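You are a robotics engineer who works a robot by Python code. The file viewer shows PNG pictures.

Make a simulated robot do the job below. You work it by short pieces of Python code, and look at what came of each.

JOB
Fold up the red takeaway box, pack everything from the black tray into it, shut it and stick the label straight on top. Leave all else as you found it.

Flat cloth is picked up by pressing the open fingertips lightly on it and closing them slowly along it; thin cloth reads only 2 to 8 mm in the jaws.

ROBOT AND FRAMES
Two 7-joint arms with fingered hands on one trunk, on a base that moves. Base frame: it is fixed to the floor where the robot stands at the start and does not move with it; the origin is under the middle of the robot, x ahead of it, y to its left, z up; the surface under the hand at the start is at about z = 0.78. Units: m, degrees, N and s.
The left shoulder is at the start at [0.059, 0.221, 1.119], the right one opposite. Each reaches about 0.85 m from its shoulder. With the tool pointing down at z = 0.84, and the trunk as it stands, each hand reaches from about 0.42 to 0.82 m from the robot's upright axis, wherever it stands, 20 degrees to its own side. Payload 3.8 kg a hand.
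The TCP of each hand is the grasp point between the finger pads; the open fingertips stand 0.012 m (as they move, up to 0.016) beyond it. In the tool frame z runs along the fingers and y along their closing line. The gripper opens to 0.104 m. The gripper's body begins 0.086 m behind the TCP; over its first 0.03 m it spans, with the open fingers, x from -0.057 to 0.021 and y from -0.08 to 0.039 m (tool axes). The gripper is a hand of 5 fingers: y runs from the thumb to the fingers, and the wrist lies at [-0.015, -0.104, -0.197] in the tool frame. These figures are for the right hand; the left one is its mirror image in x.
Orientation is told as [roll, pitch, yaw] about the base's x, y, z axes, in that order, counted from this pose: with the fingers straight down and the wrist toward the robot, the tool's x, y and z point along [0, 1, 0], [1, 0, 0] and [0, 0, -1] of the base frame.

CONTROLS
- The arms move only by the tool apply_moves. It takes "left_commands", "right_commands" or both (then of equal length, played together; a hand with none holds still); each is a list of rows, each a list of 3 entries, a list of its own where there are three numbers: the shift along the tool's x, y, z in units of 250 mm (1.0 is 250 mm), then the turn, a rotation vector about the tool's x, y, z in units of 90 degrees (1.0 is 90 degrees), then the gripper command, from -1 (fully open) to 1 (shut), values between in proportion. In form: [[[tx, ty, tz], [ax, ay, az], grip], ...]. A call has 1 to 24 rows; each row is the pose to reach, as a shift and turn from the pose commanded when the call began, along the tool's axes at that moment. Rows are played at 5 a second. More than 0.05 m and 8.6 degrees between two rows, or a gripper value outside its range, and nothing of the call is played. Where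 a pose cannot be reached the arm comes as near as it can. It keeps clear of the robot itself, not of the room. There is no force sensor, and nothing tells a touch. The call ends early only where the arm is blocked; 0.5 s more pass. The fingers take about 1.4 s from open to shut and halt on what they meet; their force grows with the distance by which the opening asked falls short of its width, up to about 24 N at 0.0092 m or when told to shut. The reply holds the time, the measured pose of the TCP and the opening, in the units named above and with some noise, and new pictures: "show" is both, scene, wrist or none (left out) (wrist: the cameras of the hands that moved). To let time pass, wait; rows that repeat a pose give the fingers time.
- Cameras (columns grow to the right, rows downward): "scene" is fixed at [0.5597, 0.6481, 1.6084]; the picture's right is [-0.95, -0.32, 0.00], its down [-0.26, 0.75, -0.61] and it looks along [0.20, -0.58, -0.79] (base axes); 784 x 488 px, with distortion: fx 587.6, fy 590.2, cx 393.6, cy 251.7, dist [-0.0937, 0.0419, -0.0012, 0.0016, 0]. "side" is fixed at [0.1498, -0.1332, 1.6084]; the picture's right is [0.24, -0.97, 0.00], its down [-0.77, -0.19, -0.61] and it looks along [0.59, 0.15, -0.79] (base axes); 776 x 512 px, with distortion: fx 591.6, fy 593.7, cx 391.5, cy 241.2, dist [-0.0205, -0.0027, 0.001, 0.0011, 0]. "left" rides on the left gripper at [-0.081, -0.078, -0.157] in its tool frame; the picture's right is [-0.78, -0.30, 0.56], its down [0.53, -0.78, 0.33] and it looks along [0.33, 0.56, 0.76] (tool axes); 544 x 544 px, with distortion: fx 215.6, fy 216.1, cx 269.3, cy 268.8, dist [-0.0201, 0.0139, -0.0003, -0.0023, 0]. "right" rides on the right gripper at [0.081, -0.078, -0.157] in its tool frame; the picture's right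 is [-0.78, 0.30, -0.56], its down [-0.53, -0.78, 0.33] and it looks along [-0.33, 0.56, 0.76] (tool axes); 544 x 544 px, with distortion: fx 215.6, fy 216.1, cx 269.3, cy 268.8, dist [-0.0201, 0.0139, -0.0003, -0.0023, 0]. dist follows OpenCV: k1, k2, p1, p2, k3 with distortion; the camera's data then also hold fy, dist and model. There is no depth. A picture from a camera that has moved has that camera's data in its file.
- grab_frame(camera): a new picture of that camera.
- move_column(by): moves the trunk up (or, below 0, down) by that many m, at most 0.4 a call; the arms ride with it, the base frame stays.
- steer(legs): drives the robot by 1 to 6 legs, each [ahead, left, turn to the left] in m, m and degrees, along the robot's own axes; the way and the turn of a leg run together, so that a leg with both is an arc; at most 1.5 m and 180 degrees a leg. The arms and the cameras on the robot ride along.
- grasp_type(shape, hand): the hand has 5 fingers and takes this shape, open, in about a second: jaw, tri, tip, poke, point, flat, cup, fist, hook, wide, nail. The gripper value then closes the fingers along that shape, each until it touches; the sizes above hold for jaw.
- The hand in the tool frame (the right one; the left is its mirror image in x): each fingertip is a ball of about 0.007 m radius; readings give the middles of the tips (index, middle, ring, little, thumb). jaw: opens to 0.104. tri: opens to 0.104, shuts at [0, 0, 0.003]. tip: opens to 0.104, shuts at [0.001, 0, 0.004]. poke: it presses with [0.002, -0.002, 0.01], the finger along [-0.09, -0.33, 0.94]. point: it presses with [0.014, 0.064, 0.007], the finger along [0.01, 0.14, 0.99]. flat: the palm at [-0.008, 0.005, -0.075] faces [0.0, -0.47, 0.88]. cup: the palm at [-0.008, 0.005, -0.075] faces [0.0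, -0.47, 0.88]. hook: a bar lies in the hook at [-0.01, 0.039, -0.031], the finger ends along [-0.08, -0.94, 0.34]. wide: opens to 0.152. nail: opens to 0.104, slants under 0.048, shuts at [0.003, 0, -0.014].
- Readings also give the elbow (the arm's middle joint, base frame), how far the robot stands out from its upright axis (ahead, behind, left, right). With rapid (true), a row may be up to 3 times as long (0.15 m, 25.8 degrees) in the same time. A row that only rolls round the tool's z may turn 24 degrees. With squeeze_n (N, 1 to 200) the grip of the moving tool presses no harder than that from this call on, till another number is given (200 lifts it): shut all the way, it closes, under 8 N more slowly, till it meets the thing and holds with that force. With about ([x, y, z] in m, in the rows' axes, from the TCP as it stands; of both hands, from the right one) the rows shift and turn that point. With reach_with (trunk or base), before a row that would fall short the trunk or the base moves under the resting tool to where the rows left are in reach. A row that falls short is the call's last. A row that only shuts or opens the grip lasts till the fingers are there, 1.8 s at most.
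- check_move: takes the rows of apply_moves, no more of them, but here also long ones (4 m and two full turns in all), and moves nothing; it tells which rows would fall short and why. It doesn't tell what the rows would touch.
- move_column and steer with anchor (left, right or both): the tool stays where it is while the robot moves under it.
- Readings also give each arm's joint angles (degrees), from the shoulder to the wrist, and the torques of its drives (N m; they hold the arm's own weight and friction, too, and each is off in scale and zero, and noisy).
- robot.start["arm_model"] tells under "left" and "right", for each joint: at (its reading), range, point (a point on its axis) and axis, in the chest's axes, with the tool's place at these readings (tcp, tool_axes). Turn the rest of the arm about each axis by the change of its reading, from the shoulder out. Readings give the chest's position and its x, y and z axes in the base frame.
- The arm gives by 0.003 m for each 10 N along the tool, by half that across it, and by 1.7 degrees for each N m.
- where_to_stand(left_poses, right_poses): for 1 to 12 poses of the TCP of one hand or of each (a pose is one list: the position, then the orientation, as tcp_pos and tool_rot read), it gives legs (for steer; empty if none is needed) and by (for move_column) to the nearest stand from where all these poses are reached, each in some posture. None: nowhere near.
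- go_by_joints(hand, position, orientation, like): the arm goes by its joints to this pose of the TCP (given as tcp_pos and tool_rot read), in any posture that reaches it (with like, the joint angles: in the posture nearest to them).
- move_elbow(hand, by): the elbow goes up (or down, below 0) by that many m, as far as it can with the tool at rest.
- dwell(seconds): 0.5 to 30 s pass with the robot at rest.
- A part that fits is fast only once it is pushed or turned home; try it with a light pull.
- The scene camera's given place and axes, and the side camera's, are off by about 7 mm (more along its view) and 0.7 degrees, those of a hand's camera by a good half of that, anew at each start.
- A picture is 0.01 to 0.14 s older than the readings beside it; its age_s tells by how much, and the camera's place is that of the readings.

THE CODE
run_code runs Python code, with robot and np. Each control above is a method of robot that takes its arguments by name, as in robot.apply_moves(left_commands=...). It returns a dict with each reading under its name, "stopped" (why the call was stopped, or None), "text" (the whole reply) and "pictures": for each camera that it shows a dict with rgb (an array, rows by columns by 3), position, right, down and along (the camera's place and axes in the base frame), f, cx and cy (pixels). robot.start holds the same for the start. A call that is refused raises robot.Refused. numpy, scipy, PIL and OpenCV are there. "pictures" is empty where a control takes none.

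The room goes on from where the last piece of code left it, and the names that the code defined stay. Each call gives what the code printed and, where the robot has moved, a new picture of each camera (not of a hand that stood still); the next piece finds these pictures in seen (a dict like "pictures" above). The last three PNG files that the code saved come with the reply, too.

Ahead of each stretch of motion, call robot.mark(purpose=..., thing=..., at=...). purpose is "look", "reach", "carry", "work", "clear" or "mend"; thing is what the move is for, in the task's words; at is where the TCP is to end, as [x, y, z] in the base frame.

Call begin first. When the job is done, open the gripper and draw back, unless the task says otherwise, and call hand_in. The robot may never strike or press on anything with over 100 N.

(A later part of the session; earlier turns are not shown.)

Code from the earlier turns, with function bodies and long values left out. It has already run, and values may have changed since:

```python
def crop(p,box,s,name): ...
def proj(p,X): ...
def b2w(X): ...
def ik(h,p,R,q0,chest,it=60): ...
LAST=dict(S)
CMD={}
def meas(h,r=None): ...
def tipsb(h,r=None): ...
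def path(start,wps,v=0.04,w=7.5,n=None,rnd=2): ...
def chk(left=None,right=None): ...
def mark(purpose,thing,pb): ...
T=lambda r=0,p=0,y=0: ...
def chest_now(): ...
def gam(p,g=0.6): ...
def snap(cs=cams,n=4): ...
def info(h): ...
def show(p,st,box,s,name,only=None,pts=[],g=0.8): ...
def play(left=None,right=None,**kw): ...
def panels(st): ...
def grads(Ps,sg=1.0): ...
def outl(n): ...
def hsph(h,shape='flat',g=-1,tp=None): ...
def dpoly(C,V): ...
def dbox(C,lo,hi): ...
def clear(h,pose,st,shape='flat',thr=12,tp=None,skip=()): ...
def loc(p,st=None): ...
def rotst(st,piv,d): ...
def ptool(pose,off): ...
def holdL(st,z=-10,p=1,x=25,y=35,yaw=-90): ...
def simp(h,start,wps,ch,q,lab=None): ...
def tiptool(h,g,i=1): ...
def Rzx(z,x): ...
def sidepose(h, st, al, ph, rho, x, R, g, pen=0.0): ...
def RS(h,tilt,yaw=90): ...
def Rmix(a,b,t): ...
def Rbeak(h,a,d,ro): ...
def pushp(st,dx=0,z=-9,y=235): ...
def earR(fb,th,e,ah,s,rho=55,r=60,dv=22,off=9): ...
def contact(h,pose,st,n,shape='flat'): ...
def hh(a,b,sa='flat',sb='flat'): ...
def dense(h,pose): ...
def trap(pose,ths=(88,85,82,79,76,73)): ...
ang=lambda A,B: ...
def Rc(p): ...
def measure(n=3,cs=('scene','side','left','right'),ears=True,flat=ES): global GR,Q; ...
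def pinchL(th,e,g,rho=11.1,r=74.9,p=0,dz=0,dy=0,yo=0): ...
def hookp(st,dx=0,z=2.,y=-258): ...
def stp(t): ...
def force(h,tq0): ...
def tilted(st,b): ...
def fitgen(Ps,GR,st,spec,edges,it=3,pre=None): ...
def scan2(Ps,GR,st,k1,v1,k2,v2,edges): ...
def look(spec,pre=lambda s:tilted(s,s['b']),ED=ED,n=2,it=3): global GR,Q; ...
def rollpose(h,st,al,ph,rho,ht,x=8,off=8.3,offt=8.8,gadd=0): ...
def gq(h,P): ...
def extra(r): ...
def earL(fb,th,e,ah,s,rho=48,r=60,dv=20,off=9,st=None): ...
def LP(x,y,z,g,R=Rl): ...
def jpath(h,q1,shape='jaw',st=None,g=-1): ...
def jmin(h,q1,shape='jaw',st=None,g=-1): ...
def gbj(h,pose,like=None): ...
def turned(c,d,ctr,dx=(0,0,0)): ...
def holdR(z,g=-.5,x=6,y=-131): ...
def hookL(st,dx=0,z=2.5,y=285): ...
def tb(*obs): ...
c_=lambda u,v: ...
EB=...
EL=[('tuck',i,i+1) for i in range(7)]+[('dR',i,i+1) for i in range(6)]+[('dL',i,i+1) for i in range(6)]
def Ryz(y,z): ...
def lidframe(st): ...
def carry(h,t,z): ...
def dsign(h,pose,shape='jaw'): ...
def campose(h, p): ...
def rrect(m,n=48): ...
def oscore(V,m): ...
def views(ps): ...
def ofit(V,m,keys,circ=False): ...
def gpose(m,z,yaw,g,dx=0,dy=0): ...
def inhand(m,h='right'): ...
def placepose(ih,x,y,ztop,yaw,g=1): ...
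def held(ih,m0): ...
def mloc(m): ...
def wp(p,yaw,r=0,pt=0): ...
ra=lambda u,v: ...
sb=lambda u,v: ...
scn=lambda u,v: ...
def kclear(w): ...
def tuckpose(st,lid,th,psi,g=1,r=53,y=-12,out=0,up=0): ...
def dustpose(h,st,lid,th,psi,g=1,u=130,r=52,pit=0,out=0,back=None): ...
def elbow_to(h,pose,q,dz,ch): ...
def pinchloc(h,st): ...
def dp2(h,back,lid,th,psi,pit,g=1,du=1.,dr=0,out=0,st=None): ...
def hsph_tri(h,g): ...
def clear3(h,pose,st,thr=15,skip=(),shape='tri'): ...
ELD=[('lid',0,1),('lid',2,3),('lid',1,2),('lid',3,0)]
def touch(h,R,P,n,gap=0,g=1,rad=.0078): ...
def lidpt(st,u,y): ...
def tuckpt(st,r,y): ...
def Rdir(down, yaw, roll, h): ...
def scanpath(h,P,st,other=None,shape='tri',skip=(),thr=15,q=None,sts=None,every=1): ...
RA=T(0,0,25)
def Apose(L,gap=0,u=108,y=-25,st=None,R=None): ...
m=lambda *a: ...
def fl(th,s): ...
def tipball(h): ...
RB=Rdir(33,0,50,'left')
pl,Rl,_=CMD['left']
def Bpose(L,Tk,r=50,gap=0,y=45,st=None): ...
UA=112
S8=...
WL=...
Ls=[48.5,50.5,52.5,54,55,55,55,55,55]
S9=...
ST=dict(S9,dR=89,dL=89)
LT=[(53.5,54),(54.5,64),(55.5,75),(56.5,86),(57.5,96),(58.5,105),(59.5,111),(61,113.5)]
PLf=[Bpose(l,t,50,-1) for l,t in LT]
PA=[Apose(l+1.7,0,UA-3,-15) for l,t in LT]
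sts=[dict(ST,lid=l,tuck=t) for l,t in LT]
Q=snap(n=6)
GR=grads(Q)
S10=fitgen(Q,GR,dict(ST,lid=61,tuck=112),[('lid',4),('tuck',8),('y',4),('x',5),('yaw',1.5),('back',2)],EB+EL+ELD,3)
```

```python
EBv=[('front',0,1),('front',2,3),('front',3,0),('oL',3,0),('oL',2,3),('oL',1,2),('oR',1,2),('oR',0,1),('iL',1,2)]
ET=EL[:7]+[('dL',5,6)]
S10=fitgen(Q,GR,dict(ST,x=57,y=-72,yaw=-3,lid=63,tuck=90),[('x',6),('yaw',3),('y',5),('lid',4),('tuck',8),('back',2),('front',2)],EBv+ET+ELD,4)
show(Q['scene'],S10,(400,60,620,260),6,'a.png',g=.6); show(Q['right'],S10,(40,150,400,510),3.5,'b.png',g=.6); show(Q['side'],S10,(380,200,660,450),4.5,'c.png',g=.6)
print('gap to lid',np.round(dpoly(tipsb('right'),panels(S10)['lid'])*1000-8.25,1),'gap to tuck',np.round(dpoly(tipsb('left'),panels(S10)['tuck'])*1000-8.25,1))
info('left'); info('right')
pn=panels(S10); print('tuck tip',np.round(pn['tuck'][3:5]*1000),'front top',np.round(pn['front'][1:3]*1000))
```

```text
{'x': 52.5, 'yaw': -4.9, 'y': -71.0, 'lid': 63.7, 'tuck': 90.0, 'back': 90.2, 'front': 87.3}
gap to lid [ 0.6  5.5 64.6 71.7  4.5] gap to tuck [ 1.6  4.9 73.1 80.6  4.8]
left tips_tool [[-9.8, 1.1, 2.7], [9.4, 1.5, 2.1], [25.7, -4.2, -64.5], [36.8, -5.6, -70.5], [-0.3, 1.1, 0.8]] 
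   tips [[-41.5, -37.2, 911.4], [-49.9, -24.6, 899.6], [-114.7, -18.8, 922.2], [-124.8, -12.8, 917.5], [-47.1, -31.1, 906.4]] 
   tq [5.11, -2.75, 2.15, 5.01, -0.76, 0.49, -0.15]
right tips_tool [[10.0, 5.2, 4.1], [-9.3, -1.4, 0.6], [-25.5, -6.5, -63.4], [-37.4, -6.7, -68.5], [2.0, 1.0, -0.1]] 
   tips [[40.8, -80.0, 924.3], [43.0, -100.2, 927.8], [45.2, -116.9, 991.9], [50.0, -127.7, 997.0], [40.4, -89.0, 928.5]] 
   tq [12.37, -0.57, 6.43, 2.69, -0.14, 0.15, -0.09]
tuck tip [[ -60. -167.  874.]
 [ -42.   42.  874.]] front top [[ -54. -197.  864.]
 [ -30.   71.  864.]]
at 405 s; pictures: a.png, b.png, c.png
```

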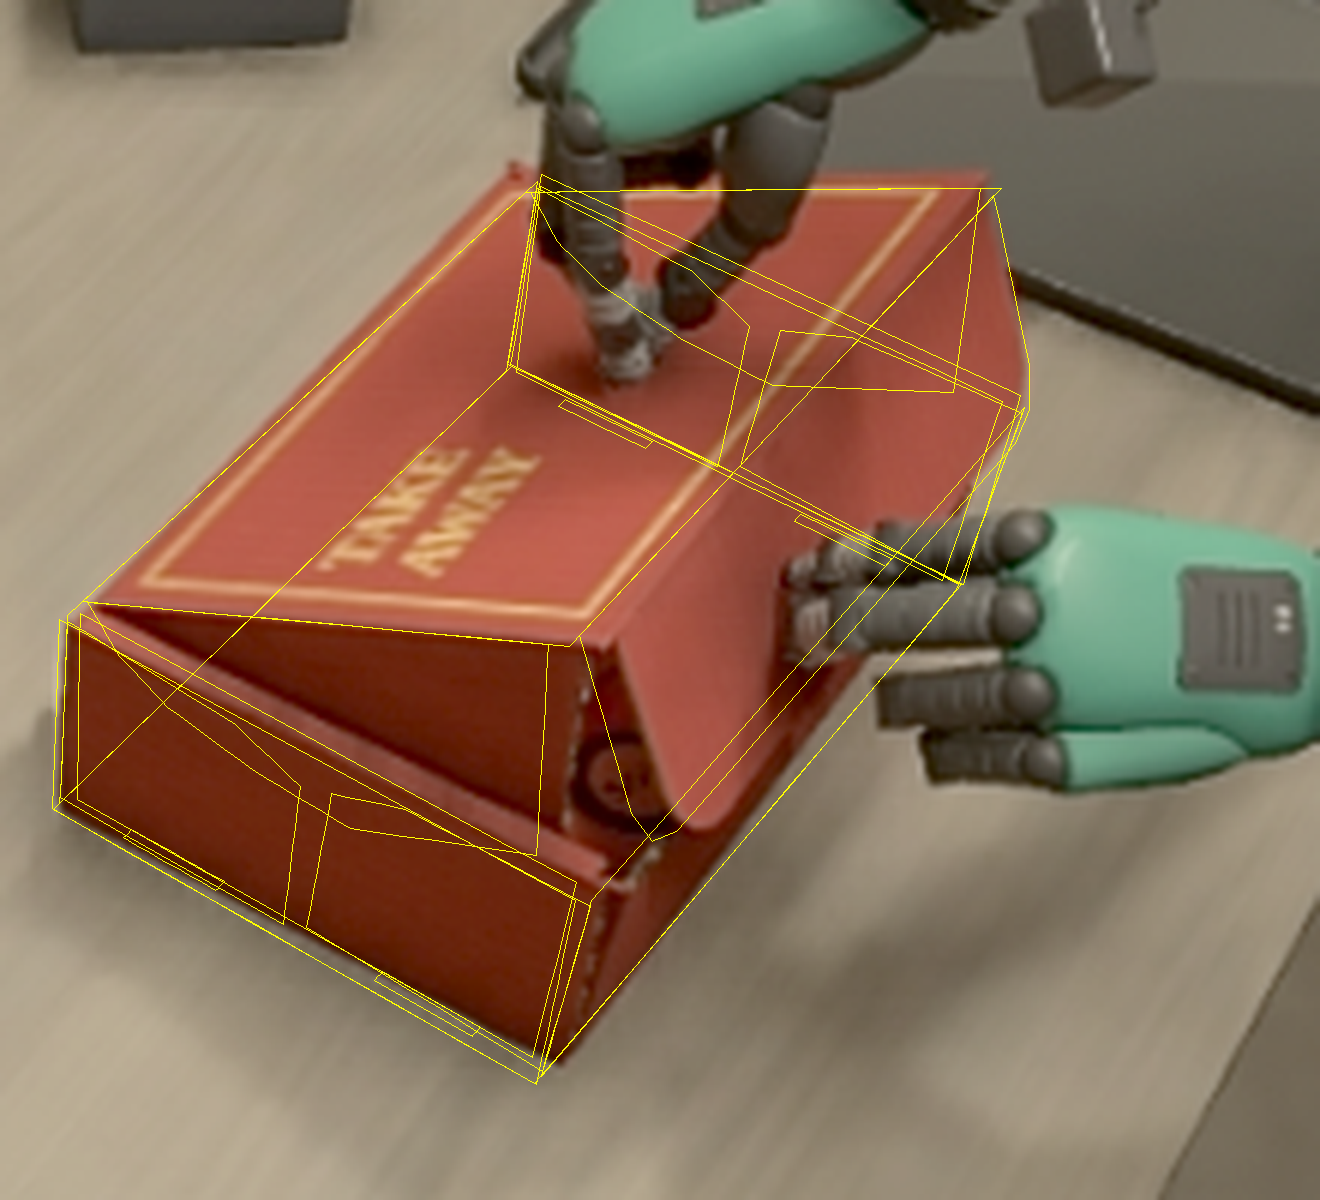

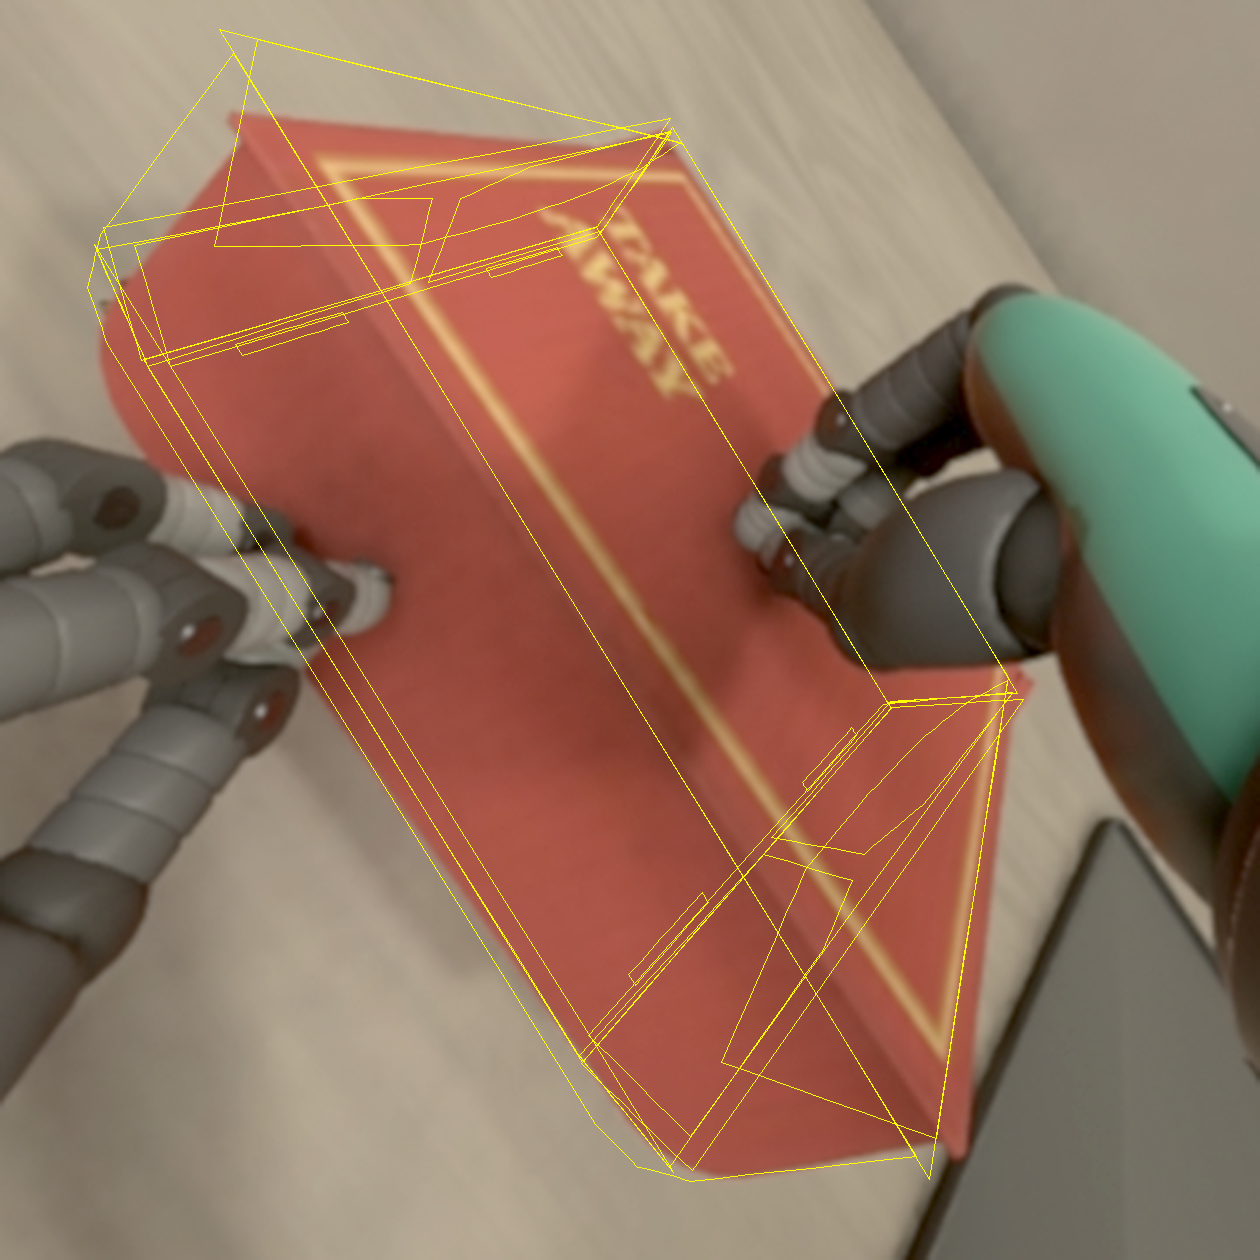

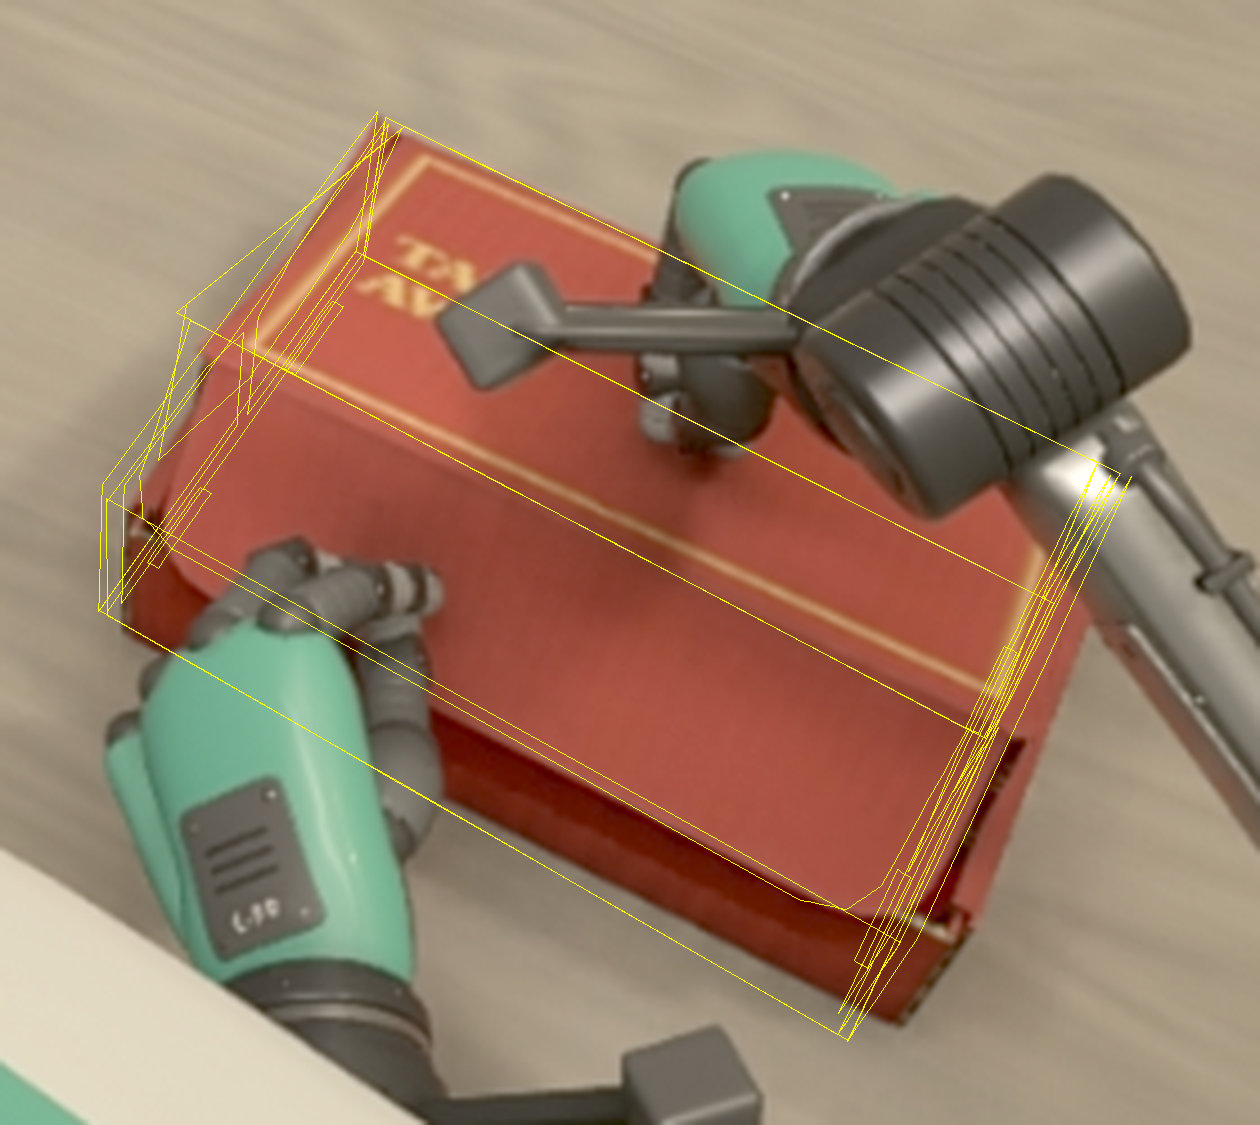

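```python
from scipy.optimize import least_squares
def ptfit(Q,st,keys,obs):
    def res(v):
        pn=panels(dict(st,**dict(zip(keys,v)))); return np.concatenate([proj(Q[c],b2w(pn[n][i]))-uv for c,n,i,uv in obs])
    r=least_squares(res,[st[k] for k in keys]); print(dict(zip(keys,np.round(r.x,1))),np.round(r.fun,1)); return dict(st,**dict(zip(keys,map(float,r.x))))
sc=lambda u,v: np.array([400+u/6-.5,60+v/6-.5]); sd=lambda u,v: np.array([380+u/4.5-.5,200+v/4.5-.5]); rc=lambda u,v: np.array([40+u/3.5-.5,150+v/3.5-.5])
obs=[('scene','base',2,sc(62,812)),('scene','base',3,sc(563,1063)),('scene','oL',2,sc(68,628)),('scene','lid',2,sc(607,643)),('scene','lid',1,sc(990,175)),
('side','base',3,sd(125,635)),('side','base',0,sd(903,1023)),('side','lid',2,sd(200,352)),('side','lid',1,sd(1047,740)),('side','oL',2,sd(380,120)),('right','lid',2,rc(230,117)),('right','lid',1,rc(965,1160))]
S10=ptfit(Q,dict(ST,lid=63,tuck=85),['x','y','yaw','lid'],obs)
S10=fitgen(Q,GR,S10,[('tuck',10)],ET,2)
S10=fitgen(Q,GR,S10,[('x',1.5),('yaw',.7),('y',1.5),('lid',1),('tuck',3),('front',2)],EBv+ET+ELD,2)
show(Q['scene'],S10,(400,60,620,260),6,'a.png',g=.6); show(Q['left'],S10,(180,230,544,544),3.5,'b.png',g=.6); show(Q['side'],S10,(380,200,660,450),4.5,'c.png',g=.6)
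print('gap to lid',np.round(dpoly(tipsb('right'),panels(S10)['lid'])*1000-8.25,1),'gap to tuck',np.round(dpoly(tipsb('left'),panels(S10)['tuck'])*1000-8.25,1))
pn=panels(S10); print('tuck tip',np.round(pn['tuck'][3:5]*1000),'front top',np.round(pn['front'][1:3]*1000))
```

```text
{'x': np.float64(58.1), 'y': np.float64(-79.5), 'yaw': np.float64(-1.4), 'lid': np.float64(65.6)} [ 0.4 -0.6  0.3 -0.7  0.4 -1.6 -0.1  0.3 -1.  -0.5  1.2 -0.2  0.8  0.1  0.8  0.8 -2.4  0.2  0.2 -0.3 -0.8 -0.7  0.7 -0.1]
{'tuck': 85.8}
{'x': 57.8, 'yaw': -1.6, 'y': -78.4, 'lid': 64.9, 'tuck': 86.1, 'front': 84.9}
gap to lid [ 1.5  5.8 65.2 72.   5.2] gap to tuck [ 3.1  5.2 72.9 79.8  5.7]
tuck tip [[ -54. -180.  871.]
 [ -49.   30.  871.]] front top [[ -44. -210.  864.]
 [ -37.   59.  864.]]
at 405 s; pictures: a.png, b.png, c.png
```

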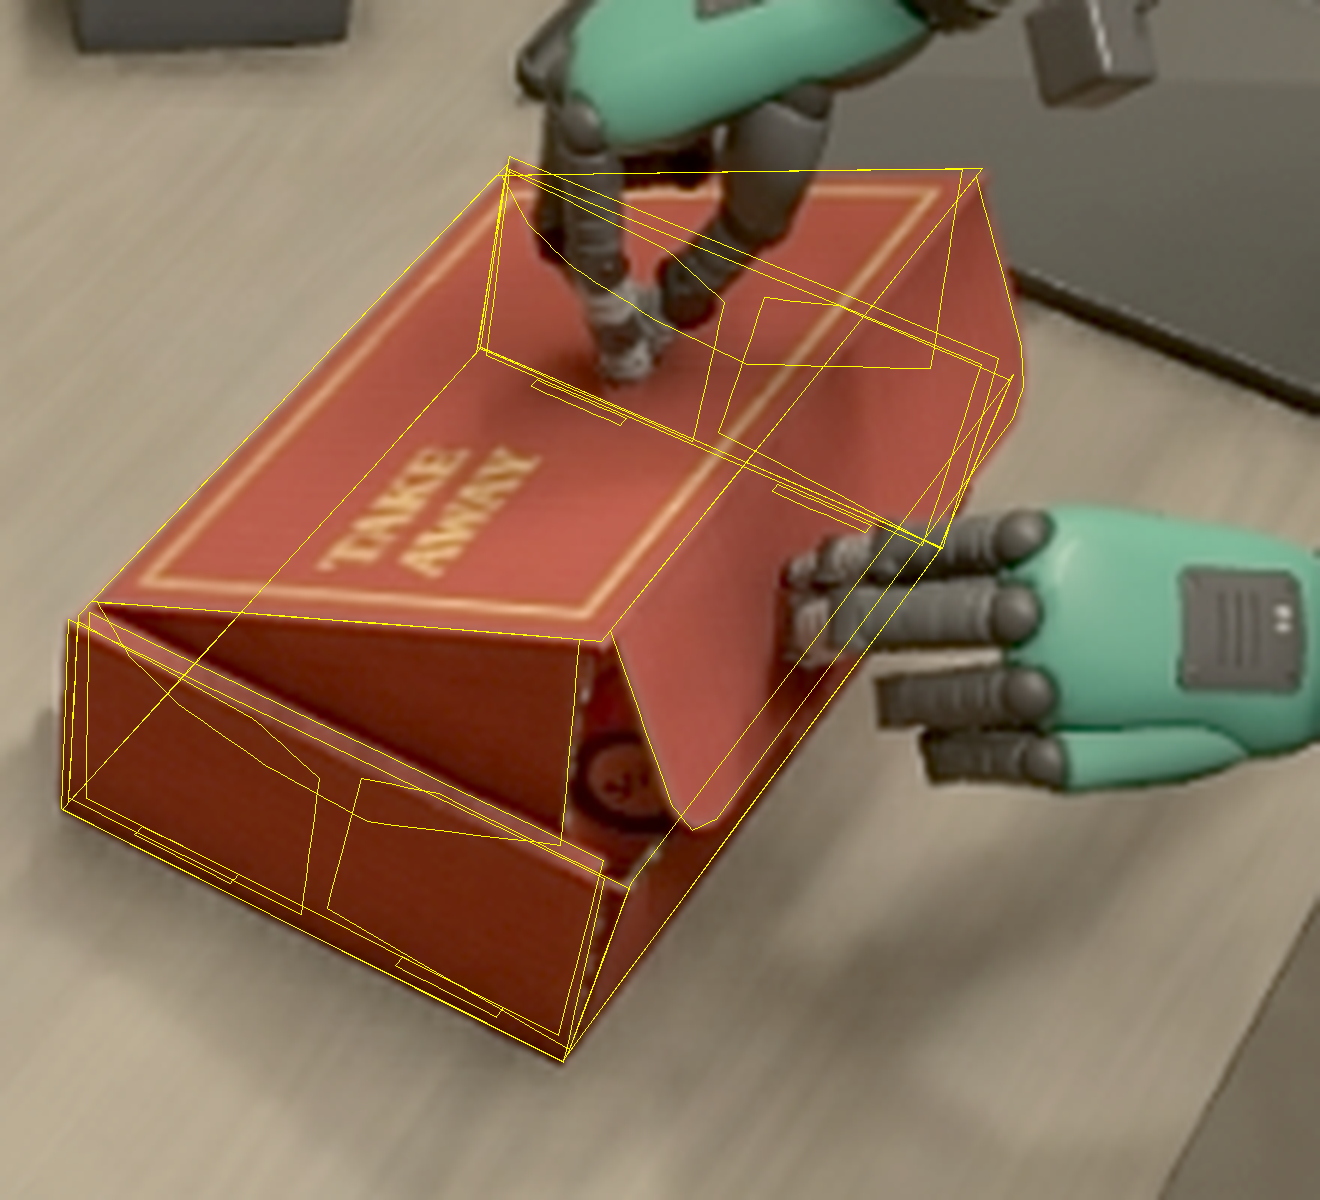

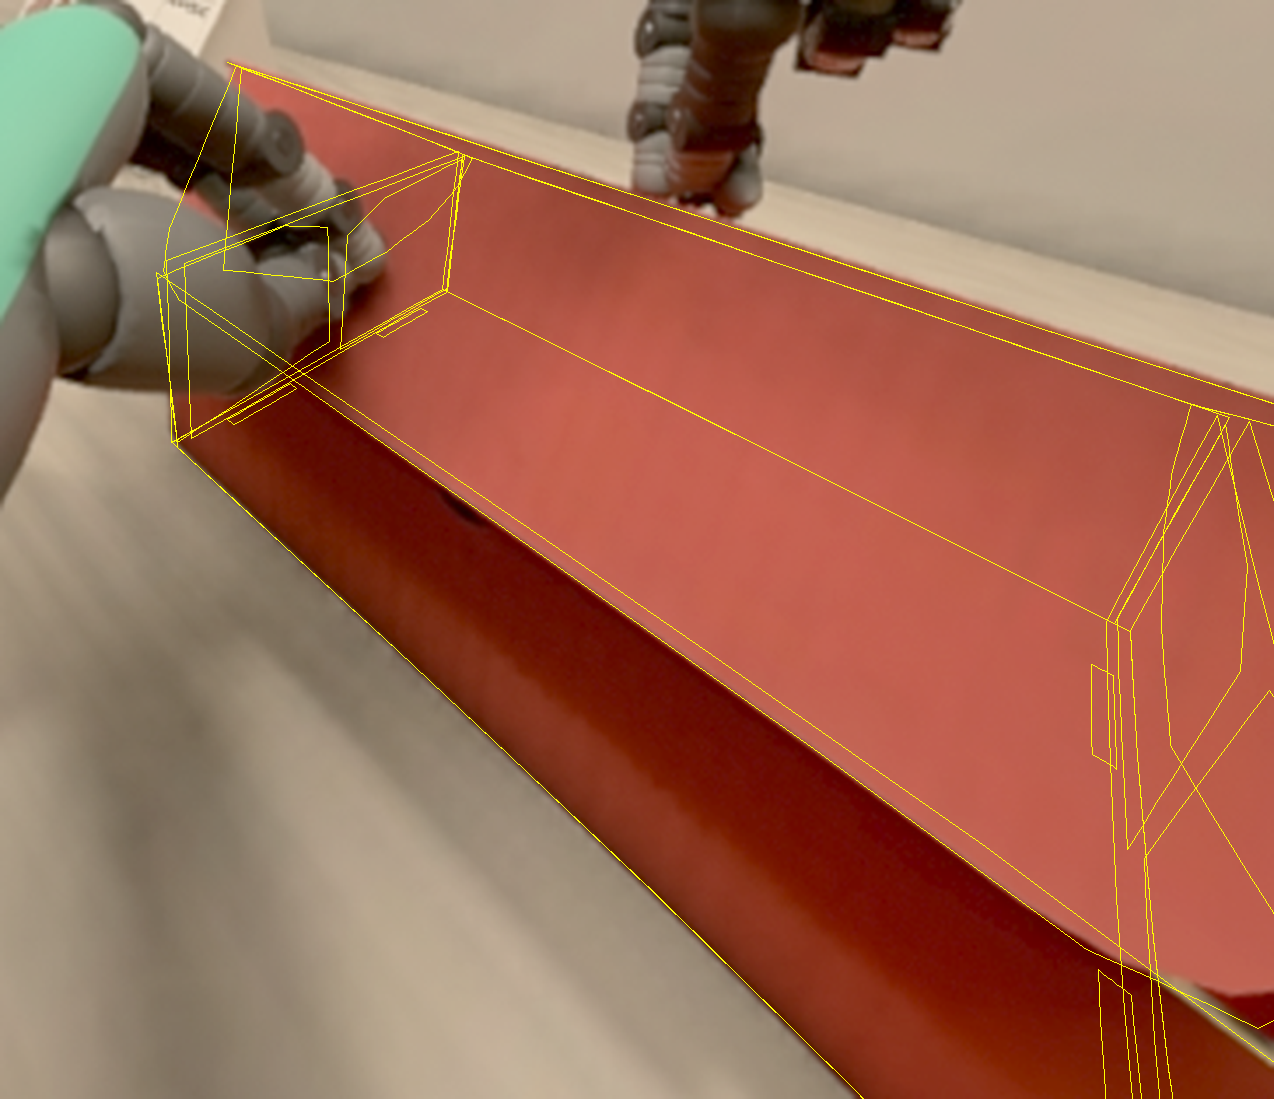

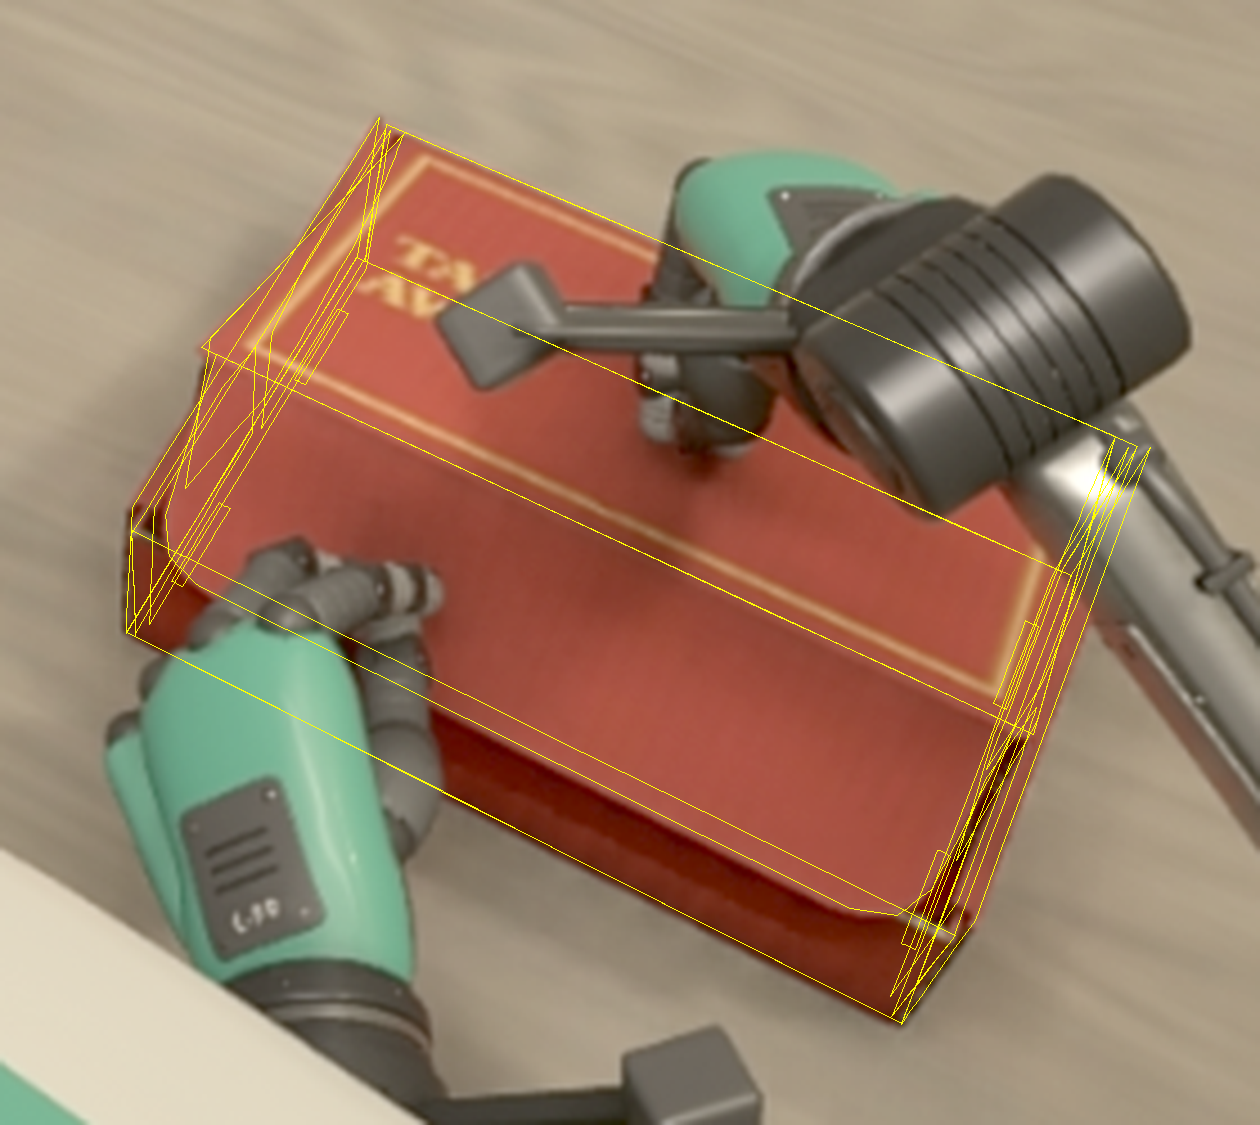

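```python
ST=dict(S10)
def bl(st,x,y,z): return (panels(st)['Mbase']@np.array([x,y,z,1.]))[:3]/1000
def tolocal(st,P): return (np.linalg.inv(panels(st)['Mbase'])@np.r_[np.array(P)*1000,1])[:3]
o,eu,ey,en=lidframe(ST); t=np.radians(ST['tuck']); d=eu*np.cos(t)+en*np.sin(t); cr=o+eu*.179
print('left tips r',np.round((tipsb('left')-cr)@d*1000,1),'y',np.round((tipsb('left')-cr)@ey*1000,1))
tpR=np.array(LAST['right_fingertips']); tpR[2:4]=[[-.027,.008,0],[-.042,.01,-.012]]
def clearR(pose,st,thr=15):
    S,N=hsph('right','jaw',1,tpR); k=[i for i,n in enumerate(N) if n not in('ring','little')]; S=S[k]; N=[N[i] for i in k]
    C=S[:,:3]@pose[1].T+pose[0]; pn=panels(st); out={}
    for n in ('lid','back','tuck'):
        dd=(dpoly(C,pn[n])-S[:,3]-.00125)*1000; i=dd.argmin()
        if dd[i]<thr: out[n]='%s%d %.1f'%(N[i],i,dd[i])
    return out
print(clearR((*meas('right'),1),ST))
ch=chest_now()
for rpy in ((0,0,25),(0,8,25),(0,12,35),(0,10,45)):
  R=T(*rpy)
  for xx in (102,106,110):
    p=(bl(ST,xx,30,71),R,1); q=np.array(LAST['right_joint angles'])
    for pp in path(CMD['right'],[p],v=.02): q,e,pts=ik('right',pp[0],pp[1],q,ch)
    print(rpy,xx,np.round(p[0]*1000),np.round(q),round(e*1000),clearR(p,ST),hh(CMD['left'],p,'jaw','jaw'))
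```

```text
left tips r [37.6 52.1 63.3 72.3 44.8] y [38.4 50.8 54.9 60.6 44.4]
{'lid': 'thumb64 4.6'}
(0, 0, 25) 102 [161. -51. 852.] [ 75.   7. -60.  61.  43. -65.  22.] 0 {'lid': 'thumb62 -3.6', 'back': 'thumb62 -3.6'} 103
(0, 0, 25) 106 [165. -51. 852.] [ 76.   6. -60.  60.  43. -64.  21.] 0 {'lid': 'thumb62 -1.0', 'back': 'thumb62 -1.0'} 107
(0, 0, 25) 110 [169. -51. 852.] [ 76.   6. -60.  58.  43. -63.  20.] 0 {'lid': 'thumb62 2.4', 'back': 'thumb62 2.4'} 110
(0, 8, 25) 102 [161. -51. 852.] [ 80.   0. -60.  48.  48. -69.  16.] 0 {'lid': 'thumb62 -1.4', 'back': 'thumb62 -1.4'} 126
(0, 8, 25) 106 [165. -51. 852.] [ 81.  -1. -60.  46.  48. -69.  15.] 0 {'lid': 'thumb62 1.5', 'back': 'thumb62 1.5'} 130
(0, 8, 25) 110 [169. -51. 852.] [ 81.  -1. -59.  44.  48. -68.  14.] 0 {'lid': 'thumb62 4.9', 'back': 'thumb62 4.9'} 133
(0, 12, 35) 102 [161. -51. 852.] [ 84.  -5. -59.  35.  55. -69.  -1.] 0 {'lid': 'thumb62 0.0', 'back': 'thumb63 -0.1'} 131
(0, 12, 35) 106 [165. -51. 852.] [ 85.  -6. -59.  32.  56. -69.  -3.] 0 {'lid': 'thumb62 3.1', 'back': 'thumb62 3.1'} 134
(0, 12, 35) 110 [169. -51. 852.] [ 86.  -8. -58.  28.  56. -68.  -5.] 0 {'lid': 'thumb62 6.6', 'back': 'thumb62 6.6'} 138
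(0, 10, 45) 102 [161. -51. 852.] [ 84.  -4. -58.  35.  60. -68. -13.] 0 {'lid': 'thumb62 -0.0', 'back': 'thumb62 -0.0'} 123
(0, 10, 45) 106 [165. -51. 852.] [ 85.  -5. -58.  32.  61. -67. -15.] 0 {'lid': 'thumb62 3.1', 'back': 'thumb62 3.1'} 127
(0, 10, 45) 110 [169. -51. 852.] [ 86.  -7. -58.  28.  61. -67. -17.] 0 {'lid': 'thumb62 6.6', 'back': 'thumb62 6.6'} 130
at 405 s; pictures: none, as the robot has not moved
```

```python
RS=T(0,3,25)
WR=[(bl(ST,5,-5,152),RA,1),(bl(ST,100,22,122),RS,1),(bl(ST,122,30,92),RS,1),(bl(ST,116,30,70),RS,1),(bl(ST,107.5,30,69),RS,1)]
PR=path(CMD['right'],WR,v=.024)
for p in PR: print(np.round(p[0]*1000),clearR(p,ST,30),hh(CMD['left'],p,'jaw','jaw'))
mark('reach','back wall of the red takeaway box',PR[-1][0])
play(right=PR)
Q=snap(n=6); GR=grads(Q)
S11=fitgen(Q,GR,ST,[('x',3),('yaw',1),('y',2),('lid',2),('tuck',4),('front',2)],EBv+ET+ELD,3)
show(Q['scene'],S11,(400,60,620,260),6,'a.png',g=.6); show(Q['left'],S11,(180,230,544,544),3.5,'b.png',g=.6); show(Q['right'],S11,(100,150,400,450),4,'c.png',g=.6)
print(clearR((*meas('right'),1),S11),'gap to tuck',np.round(dpoly(tipsb('left'),panels(S11)['tuck'])*1000-8.25,1))
pn=panels(S11); print('tuck tip',np.round(pn['tuck'][3:5]*1000),'front top',np.round(pn['front'][1:3]*1000))
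```

```text
[ 64. -83. 930.] {'lid': 'thumb64 16.1'} 96
[ 86. -78. 926.] {'lid': 'thumb64 21.0'} 110
[108. -72. 919.] {'lid': 'thumb64 24.4'} 125
[130. -66. 912.] {'lid': 'thumb64 26.6'} 132
[151. -61. 902.] {'lid': 'thumb64 26.9', 'back': 'thumb64 29.3'} 138
[169. -55. 889.] {'lid': 'thumb64 23.0', 'back': 'thumb64 23.0'} 141
[178. -52. 867.] {'lid': 'thumb63 18.8', 'back': 'thumb63 18.8'} 135
[166. -51. 850.] {'lid': 'thumb62 0.2', 'back': 'thumb62 0.2'} 116
left p [-48.  -31.5 906.4] rpy [-49.8 -32.5  65.9] err [-3.2 -0.5  3.8] [-0.1 -0.   0.4] gap 0.0002 tri q [13, 11, -56, 123, -73, -92, 105]
right p [164.5 -49.3 849.6] rpy [-0.1  2.9 25. ] err [-1.6  2.  -0.9] [-0.  -0.1  0. ] gap 0.0001 tri q [77, 3, -59, 55, 43, -66, 18]
{'x': 58.1, 'yaw': -1.7, 'y': -76.5, 'lid': 64.6, 'tuck': 84.4, 'front': 82.5}
{'lid': 'thumb62 -1.9', 'back': 'thumb62 -1.9'} gap to tuck [ 2.   3.6 70.9 77.5  4.4]
tuck tip [[ -56. -178.  874.]
 [ -50.   32.  874.]] front top [[ -48. -208.  864.]
 [ -40.   61.  864.]]
at 408 s; pictures: scene, right, side, a.png, b.png, c.png
```

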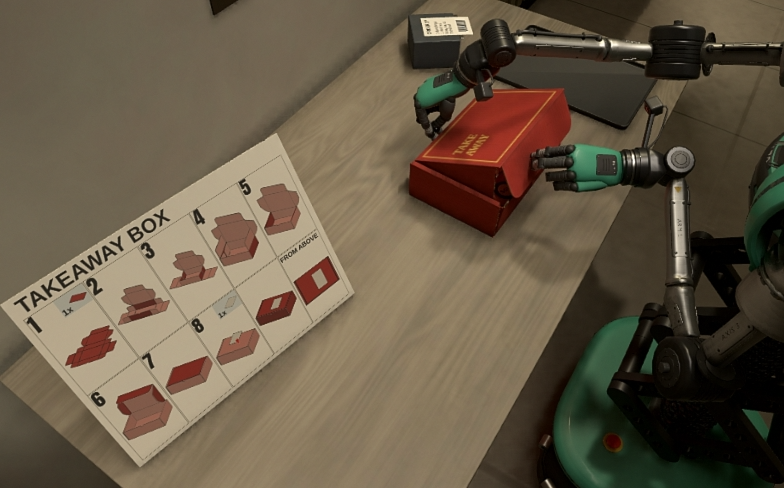

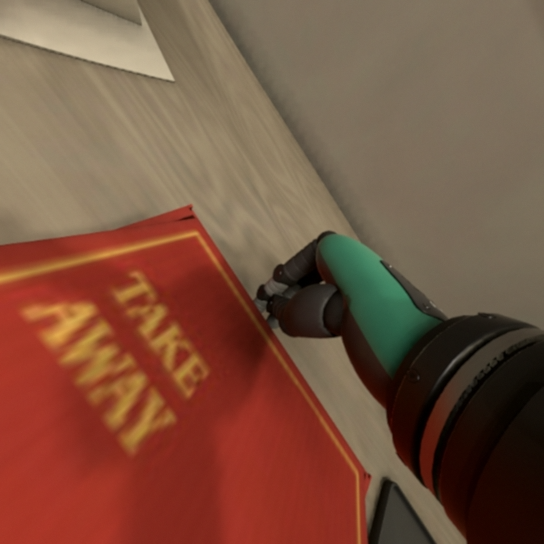

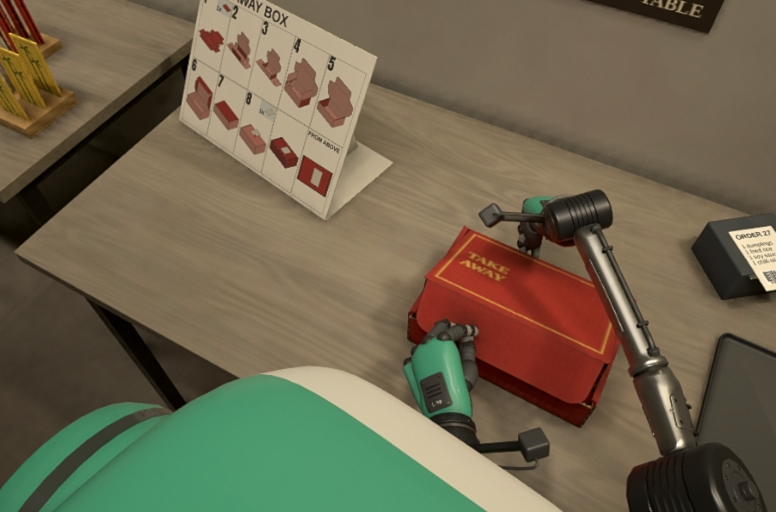

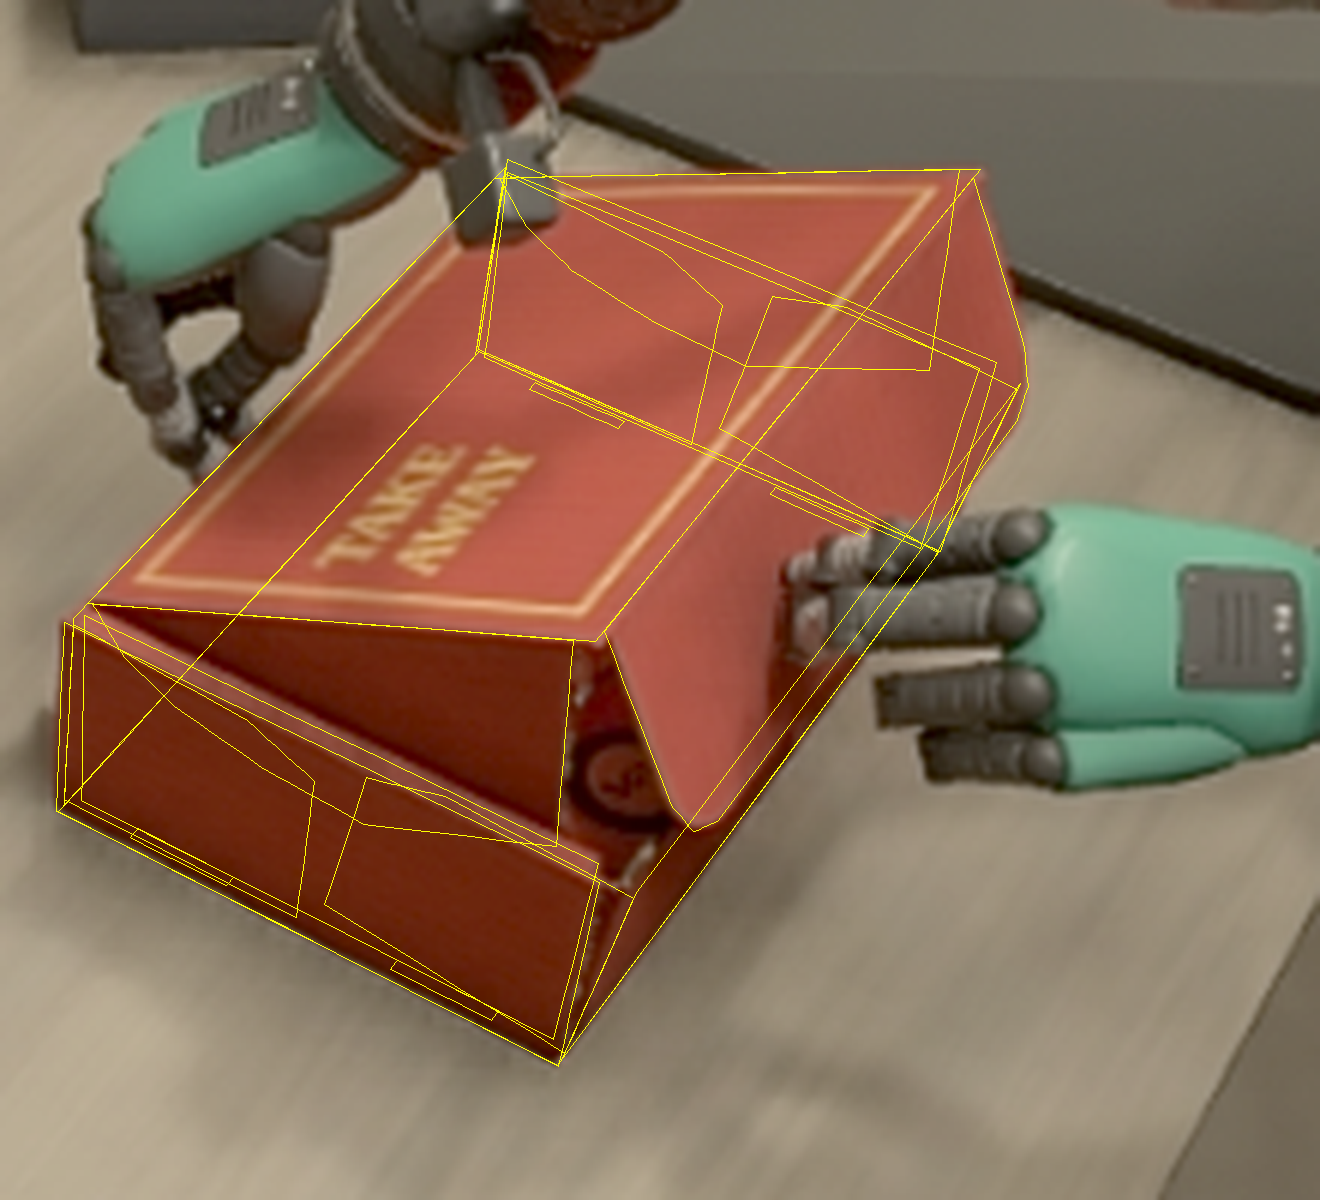

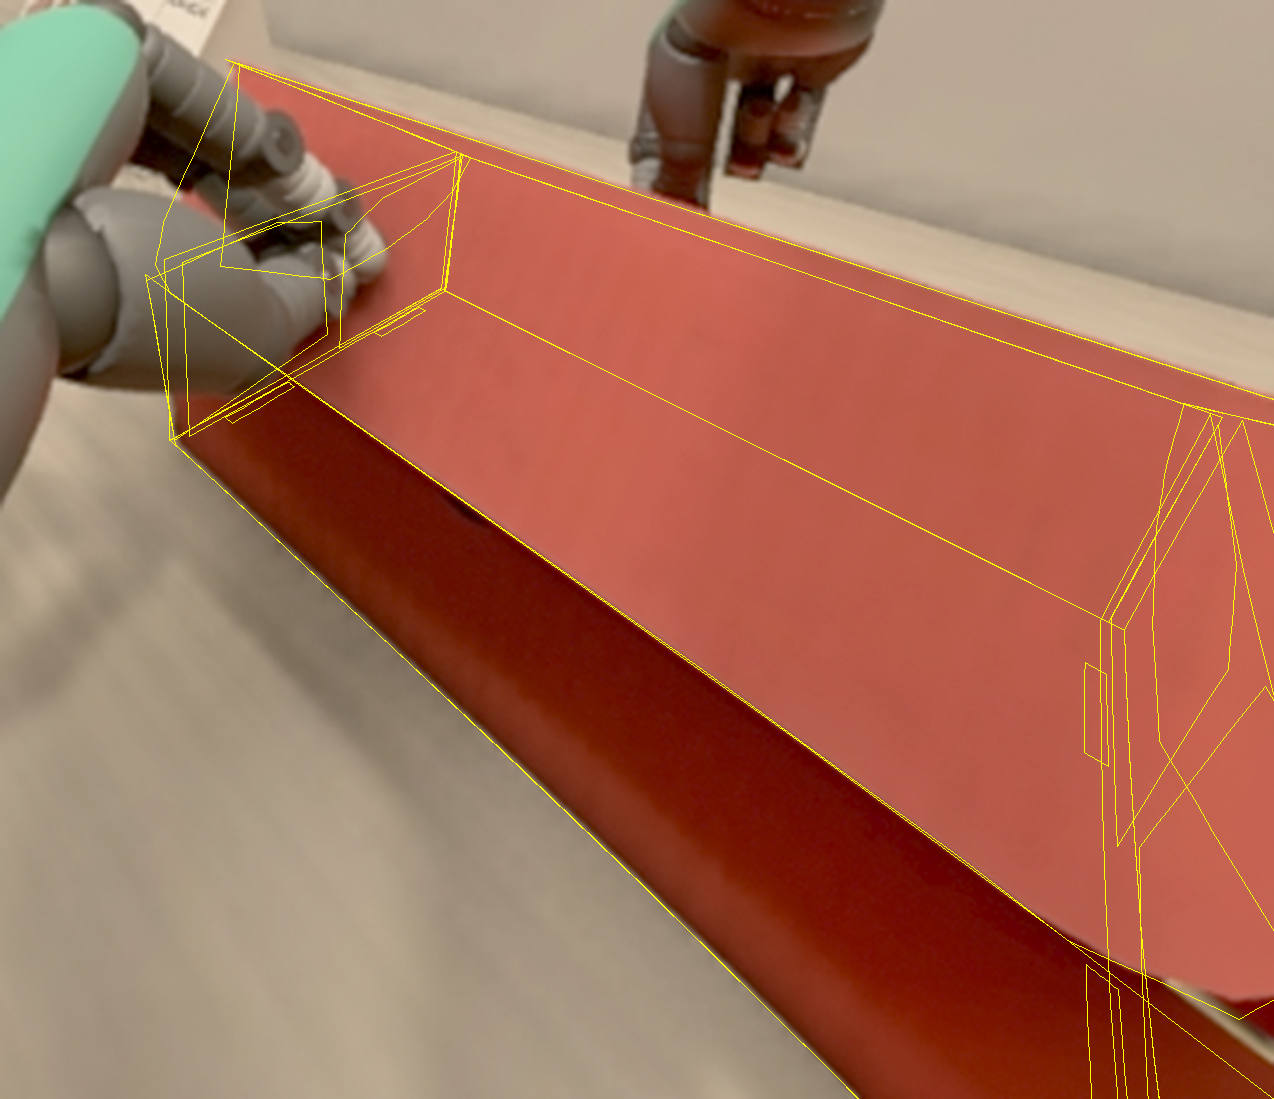

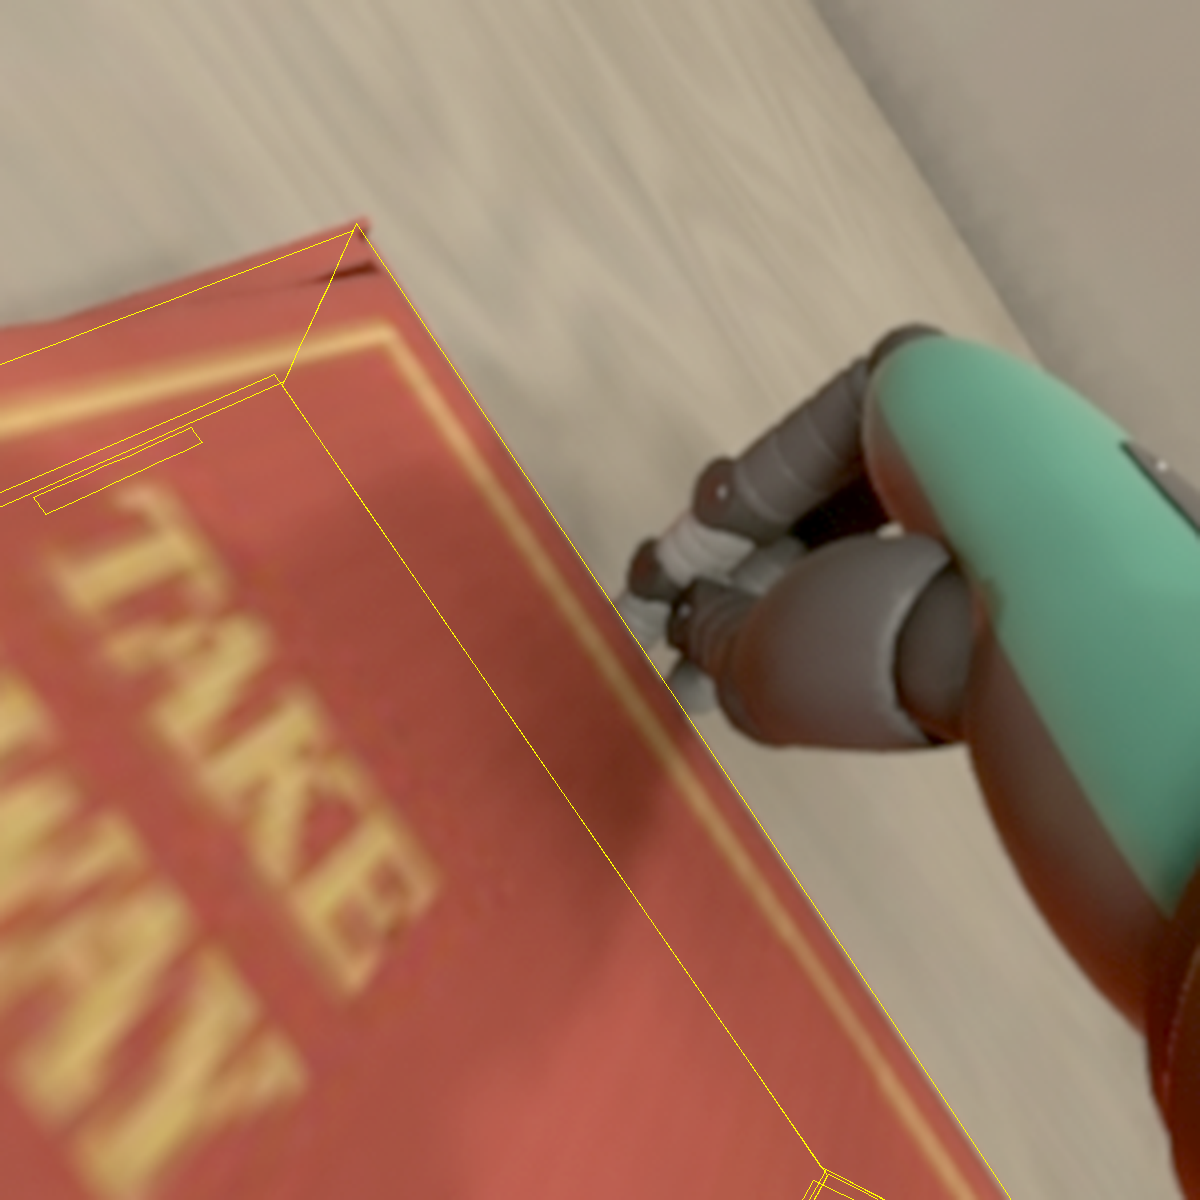

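```python
ST=dict(S11,front=85.5)
def mv(p,d): return (p[0]+np.array(d)/1000,p[1],p[2])
PLf=path(CMD['left'],[mv(CMD['left'],(15,0,-2))],n=4); PR=path(CMD['right'],[mv(CMD['right'],(-5,0,0))],n=2)
mark('work','tuck flap of the red takeaway box',PLf[-1][0])
play(PLf,PR)
Q=snap(n=6); GR=grads(Q)
S12=fitgen(Q,GR,dict(ST,tuck=103),[('x',4),('yaw',1.5),('y',2),('lid',2),('tuck',10),('front',2)],EBv+ET+ELD,3)
show(Q['scene'],S12,(400,60,620,260),6,'a.png',g=.6); show(Q['left'],S12,(180,230,544,544),3.5,'b.png',g=.6); crop(gam(Q['side'],.6),(380,200,660,450),4.5,'c.png')
print(clearR((*meas('right'),1),S12),'gap to tuck',np.round(dpoly(tipsb('left'),panels(S12)['tuck'])*1000-8.25,1))
pn=panels(S12); print('tuck tip',np.round(pn['tuck'][3:5]*1000),'front top',np.round(pn['front'][1:3]*1000))
```

```text
left p [-32.1 -31.5 902.6] rpy [-49.8 -32.5  65.8] err [-2.3 -0.4  2. ] [-0.1 -0.   0.3] gap 0.0002 tri q [15, 11, -54, 121, -72, -90, 105]
right p [164.2 -52.6 852.5] rpy [-0.2  2.7 25. ] err [ 3.1 -1.2  2. ] [-0.1 -0.4  0. ] gap 0.0001 tri q [77, 4, -61, 56, 45, -66, 20]
{'x': 61.8, 'yaw': -2.6, 'y': -78.2, 'lid': 63.8, 'tuck': 102.4, 'front': 83.6}
{'lid': 'thumb62 -3.2', 'back': 'thumb62 -3.2'} gap to tuck [ 1.5  7.5 75.9 85.   6. ]
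tuck tip [[ -32. -179.  867.]
 [ -22.   31.  867.]] front top [[ -45. -208.  864.]
 [ -32.   61.  864.]]
at 417 s; pictures: scene, left, side, a.png, b.png, c.png
```

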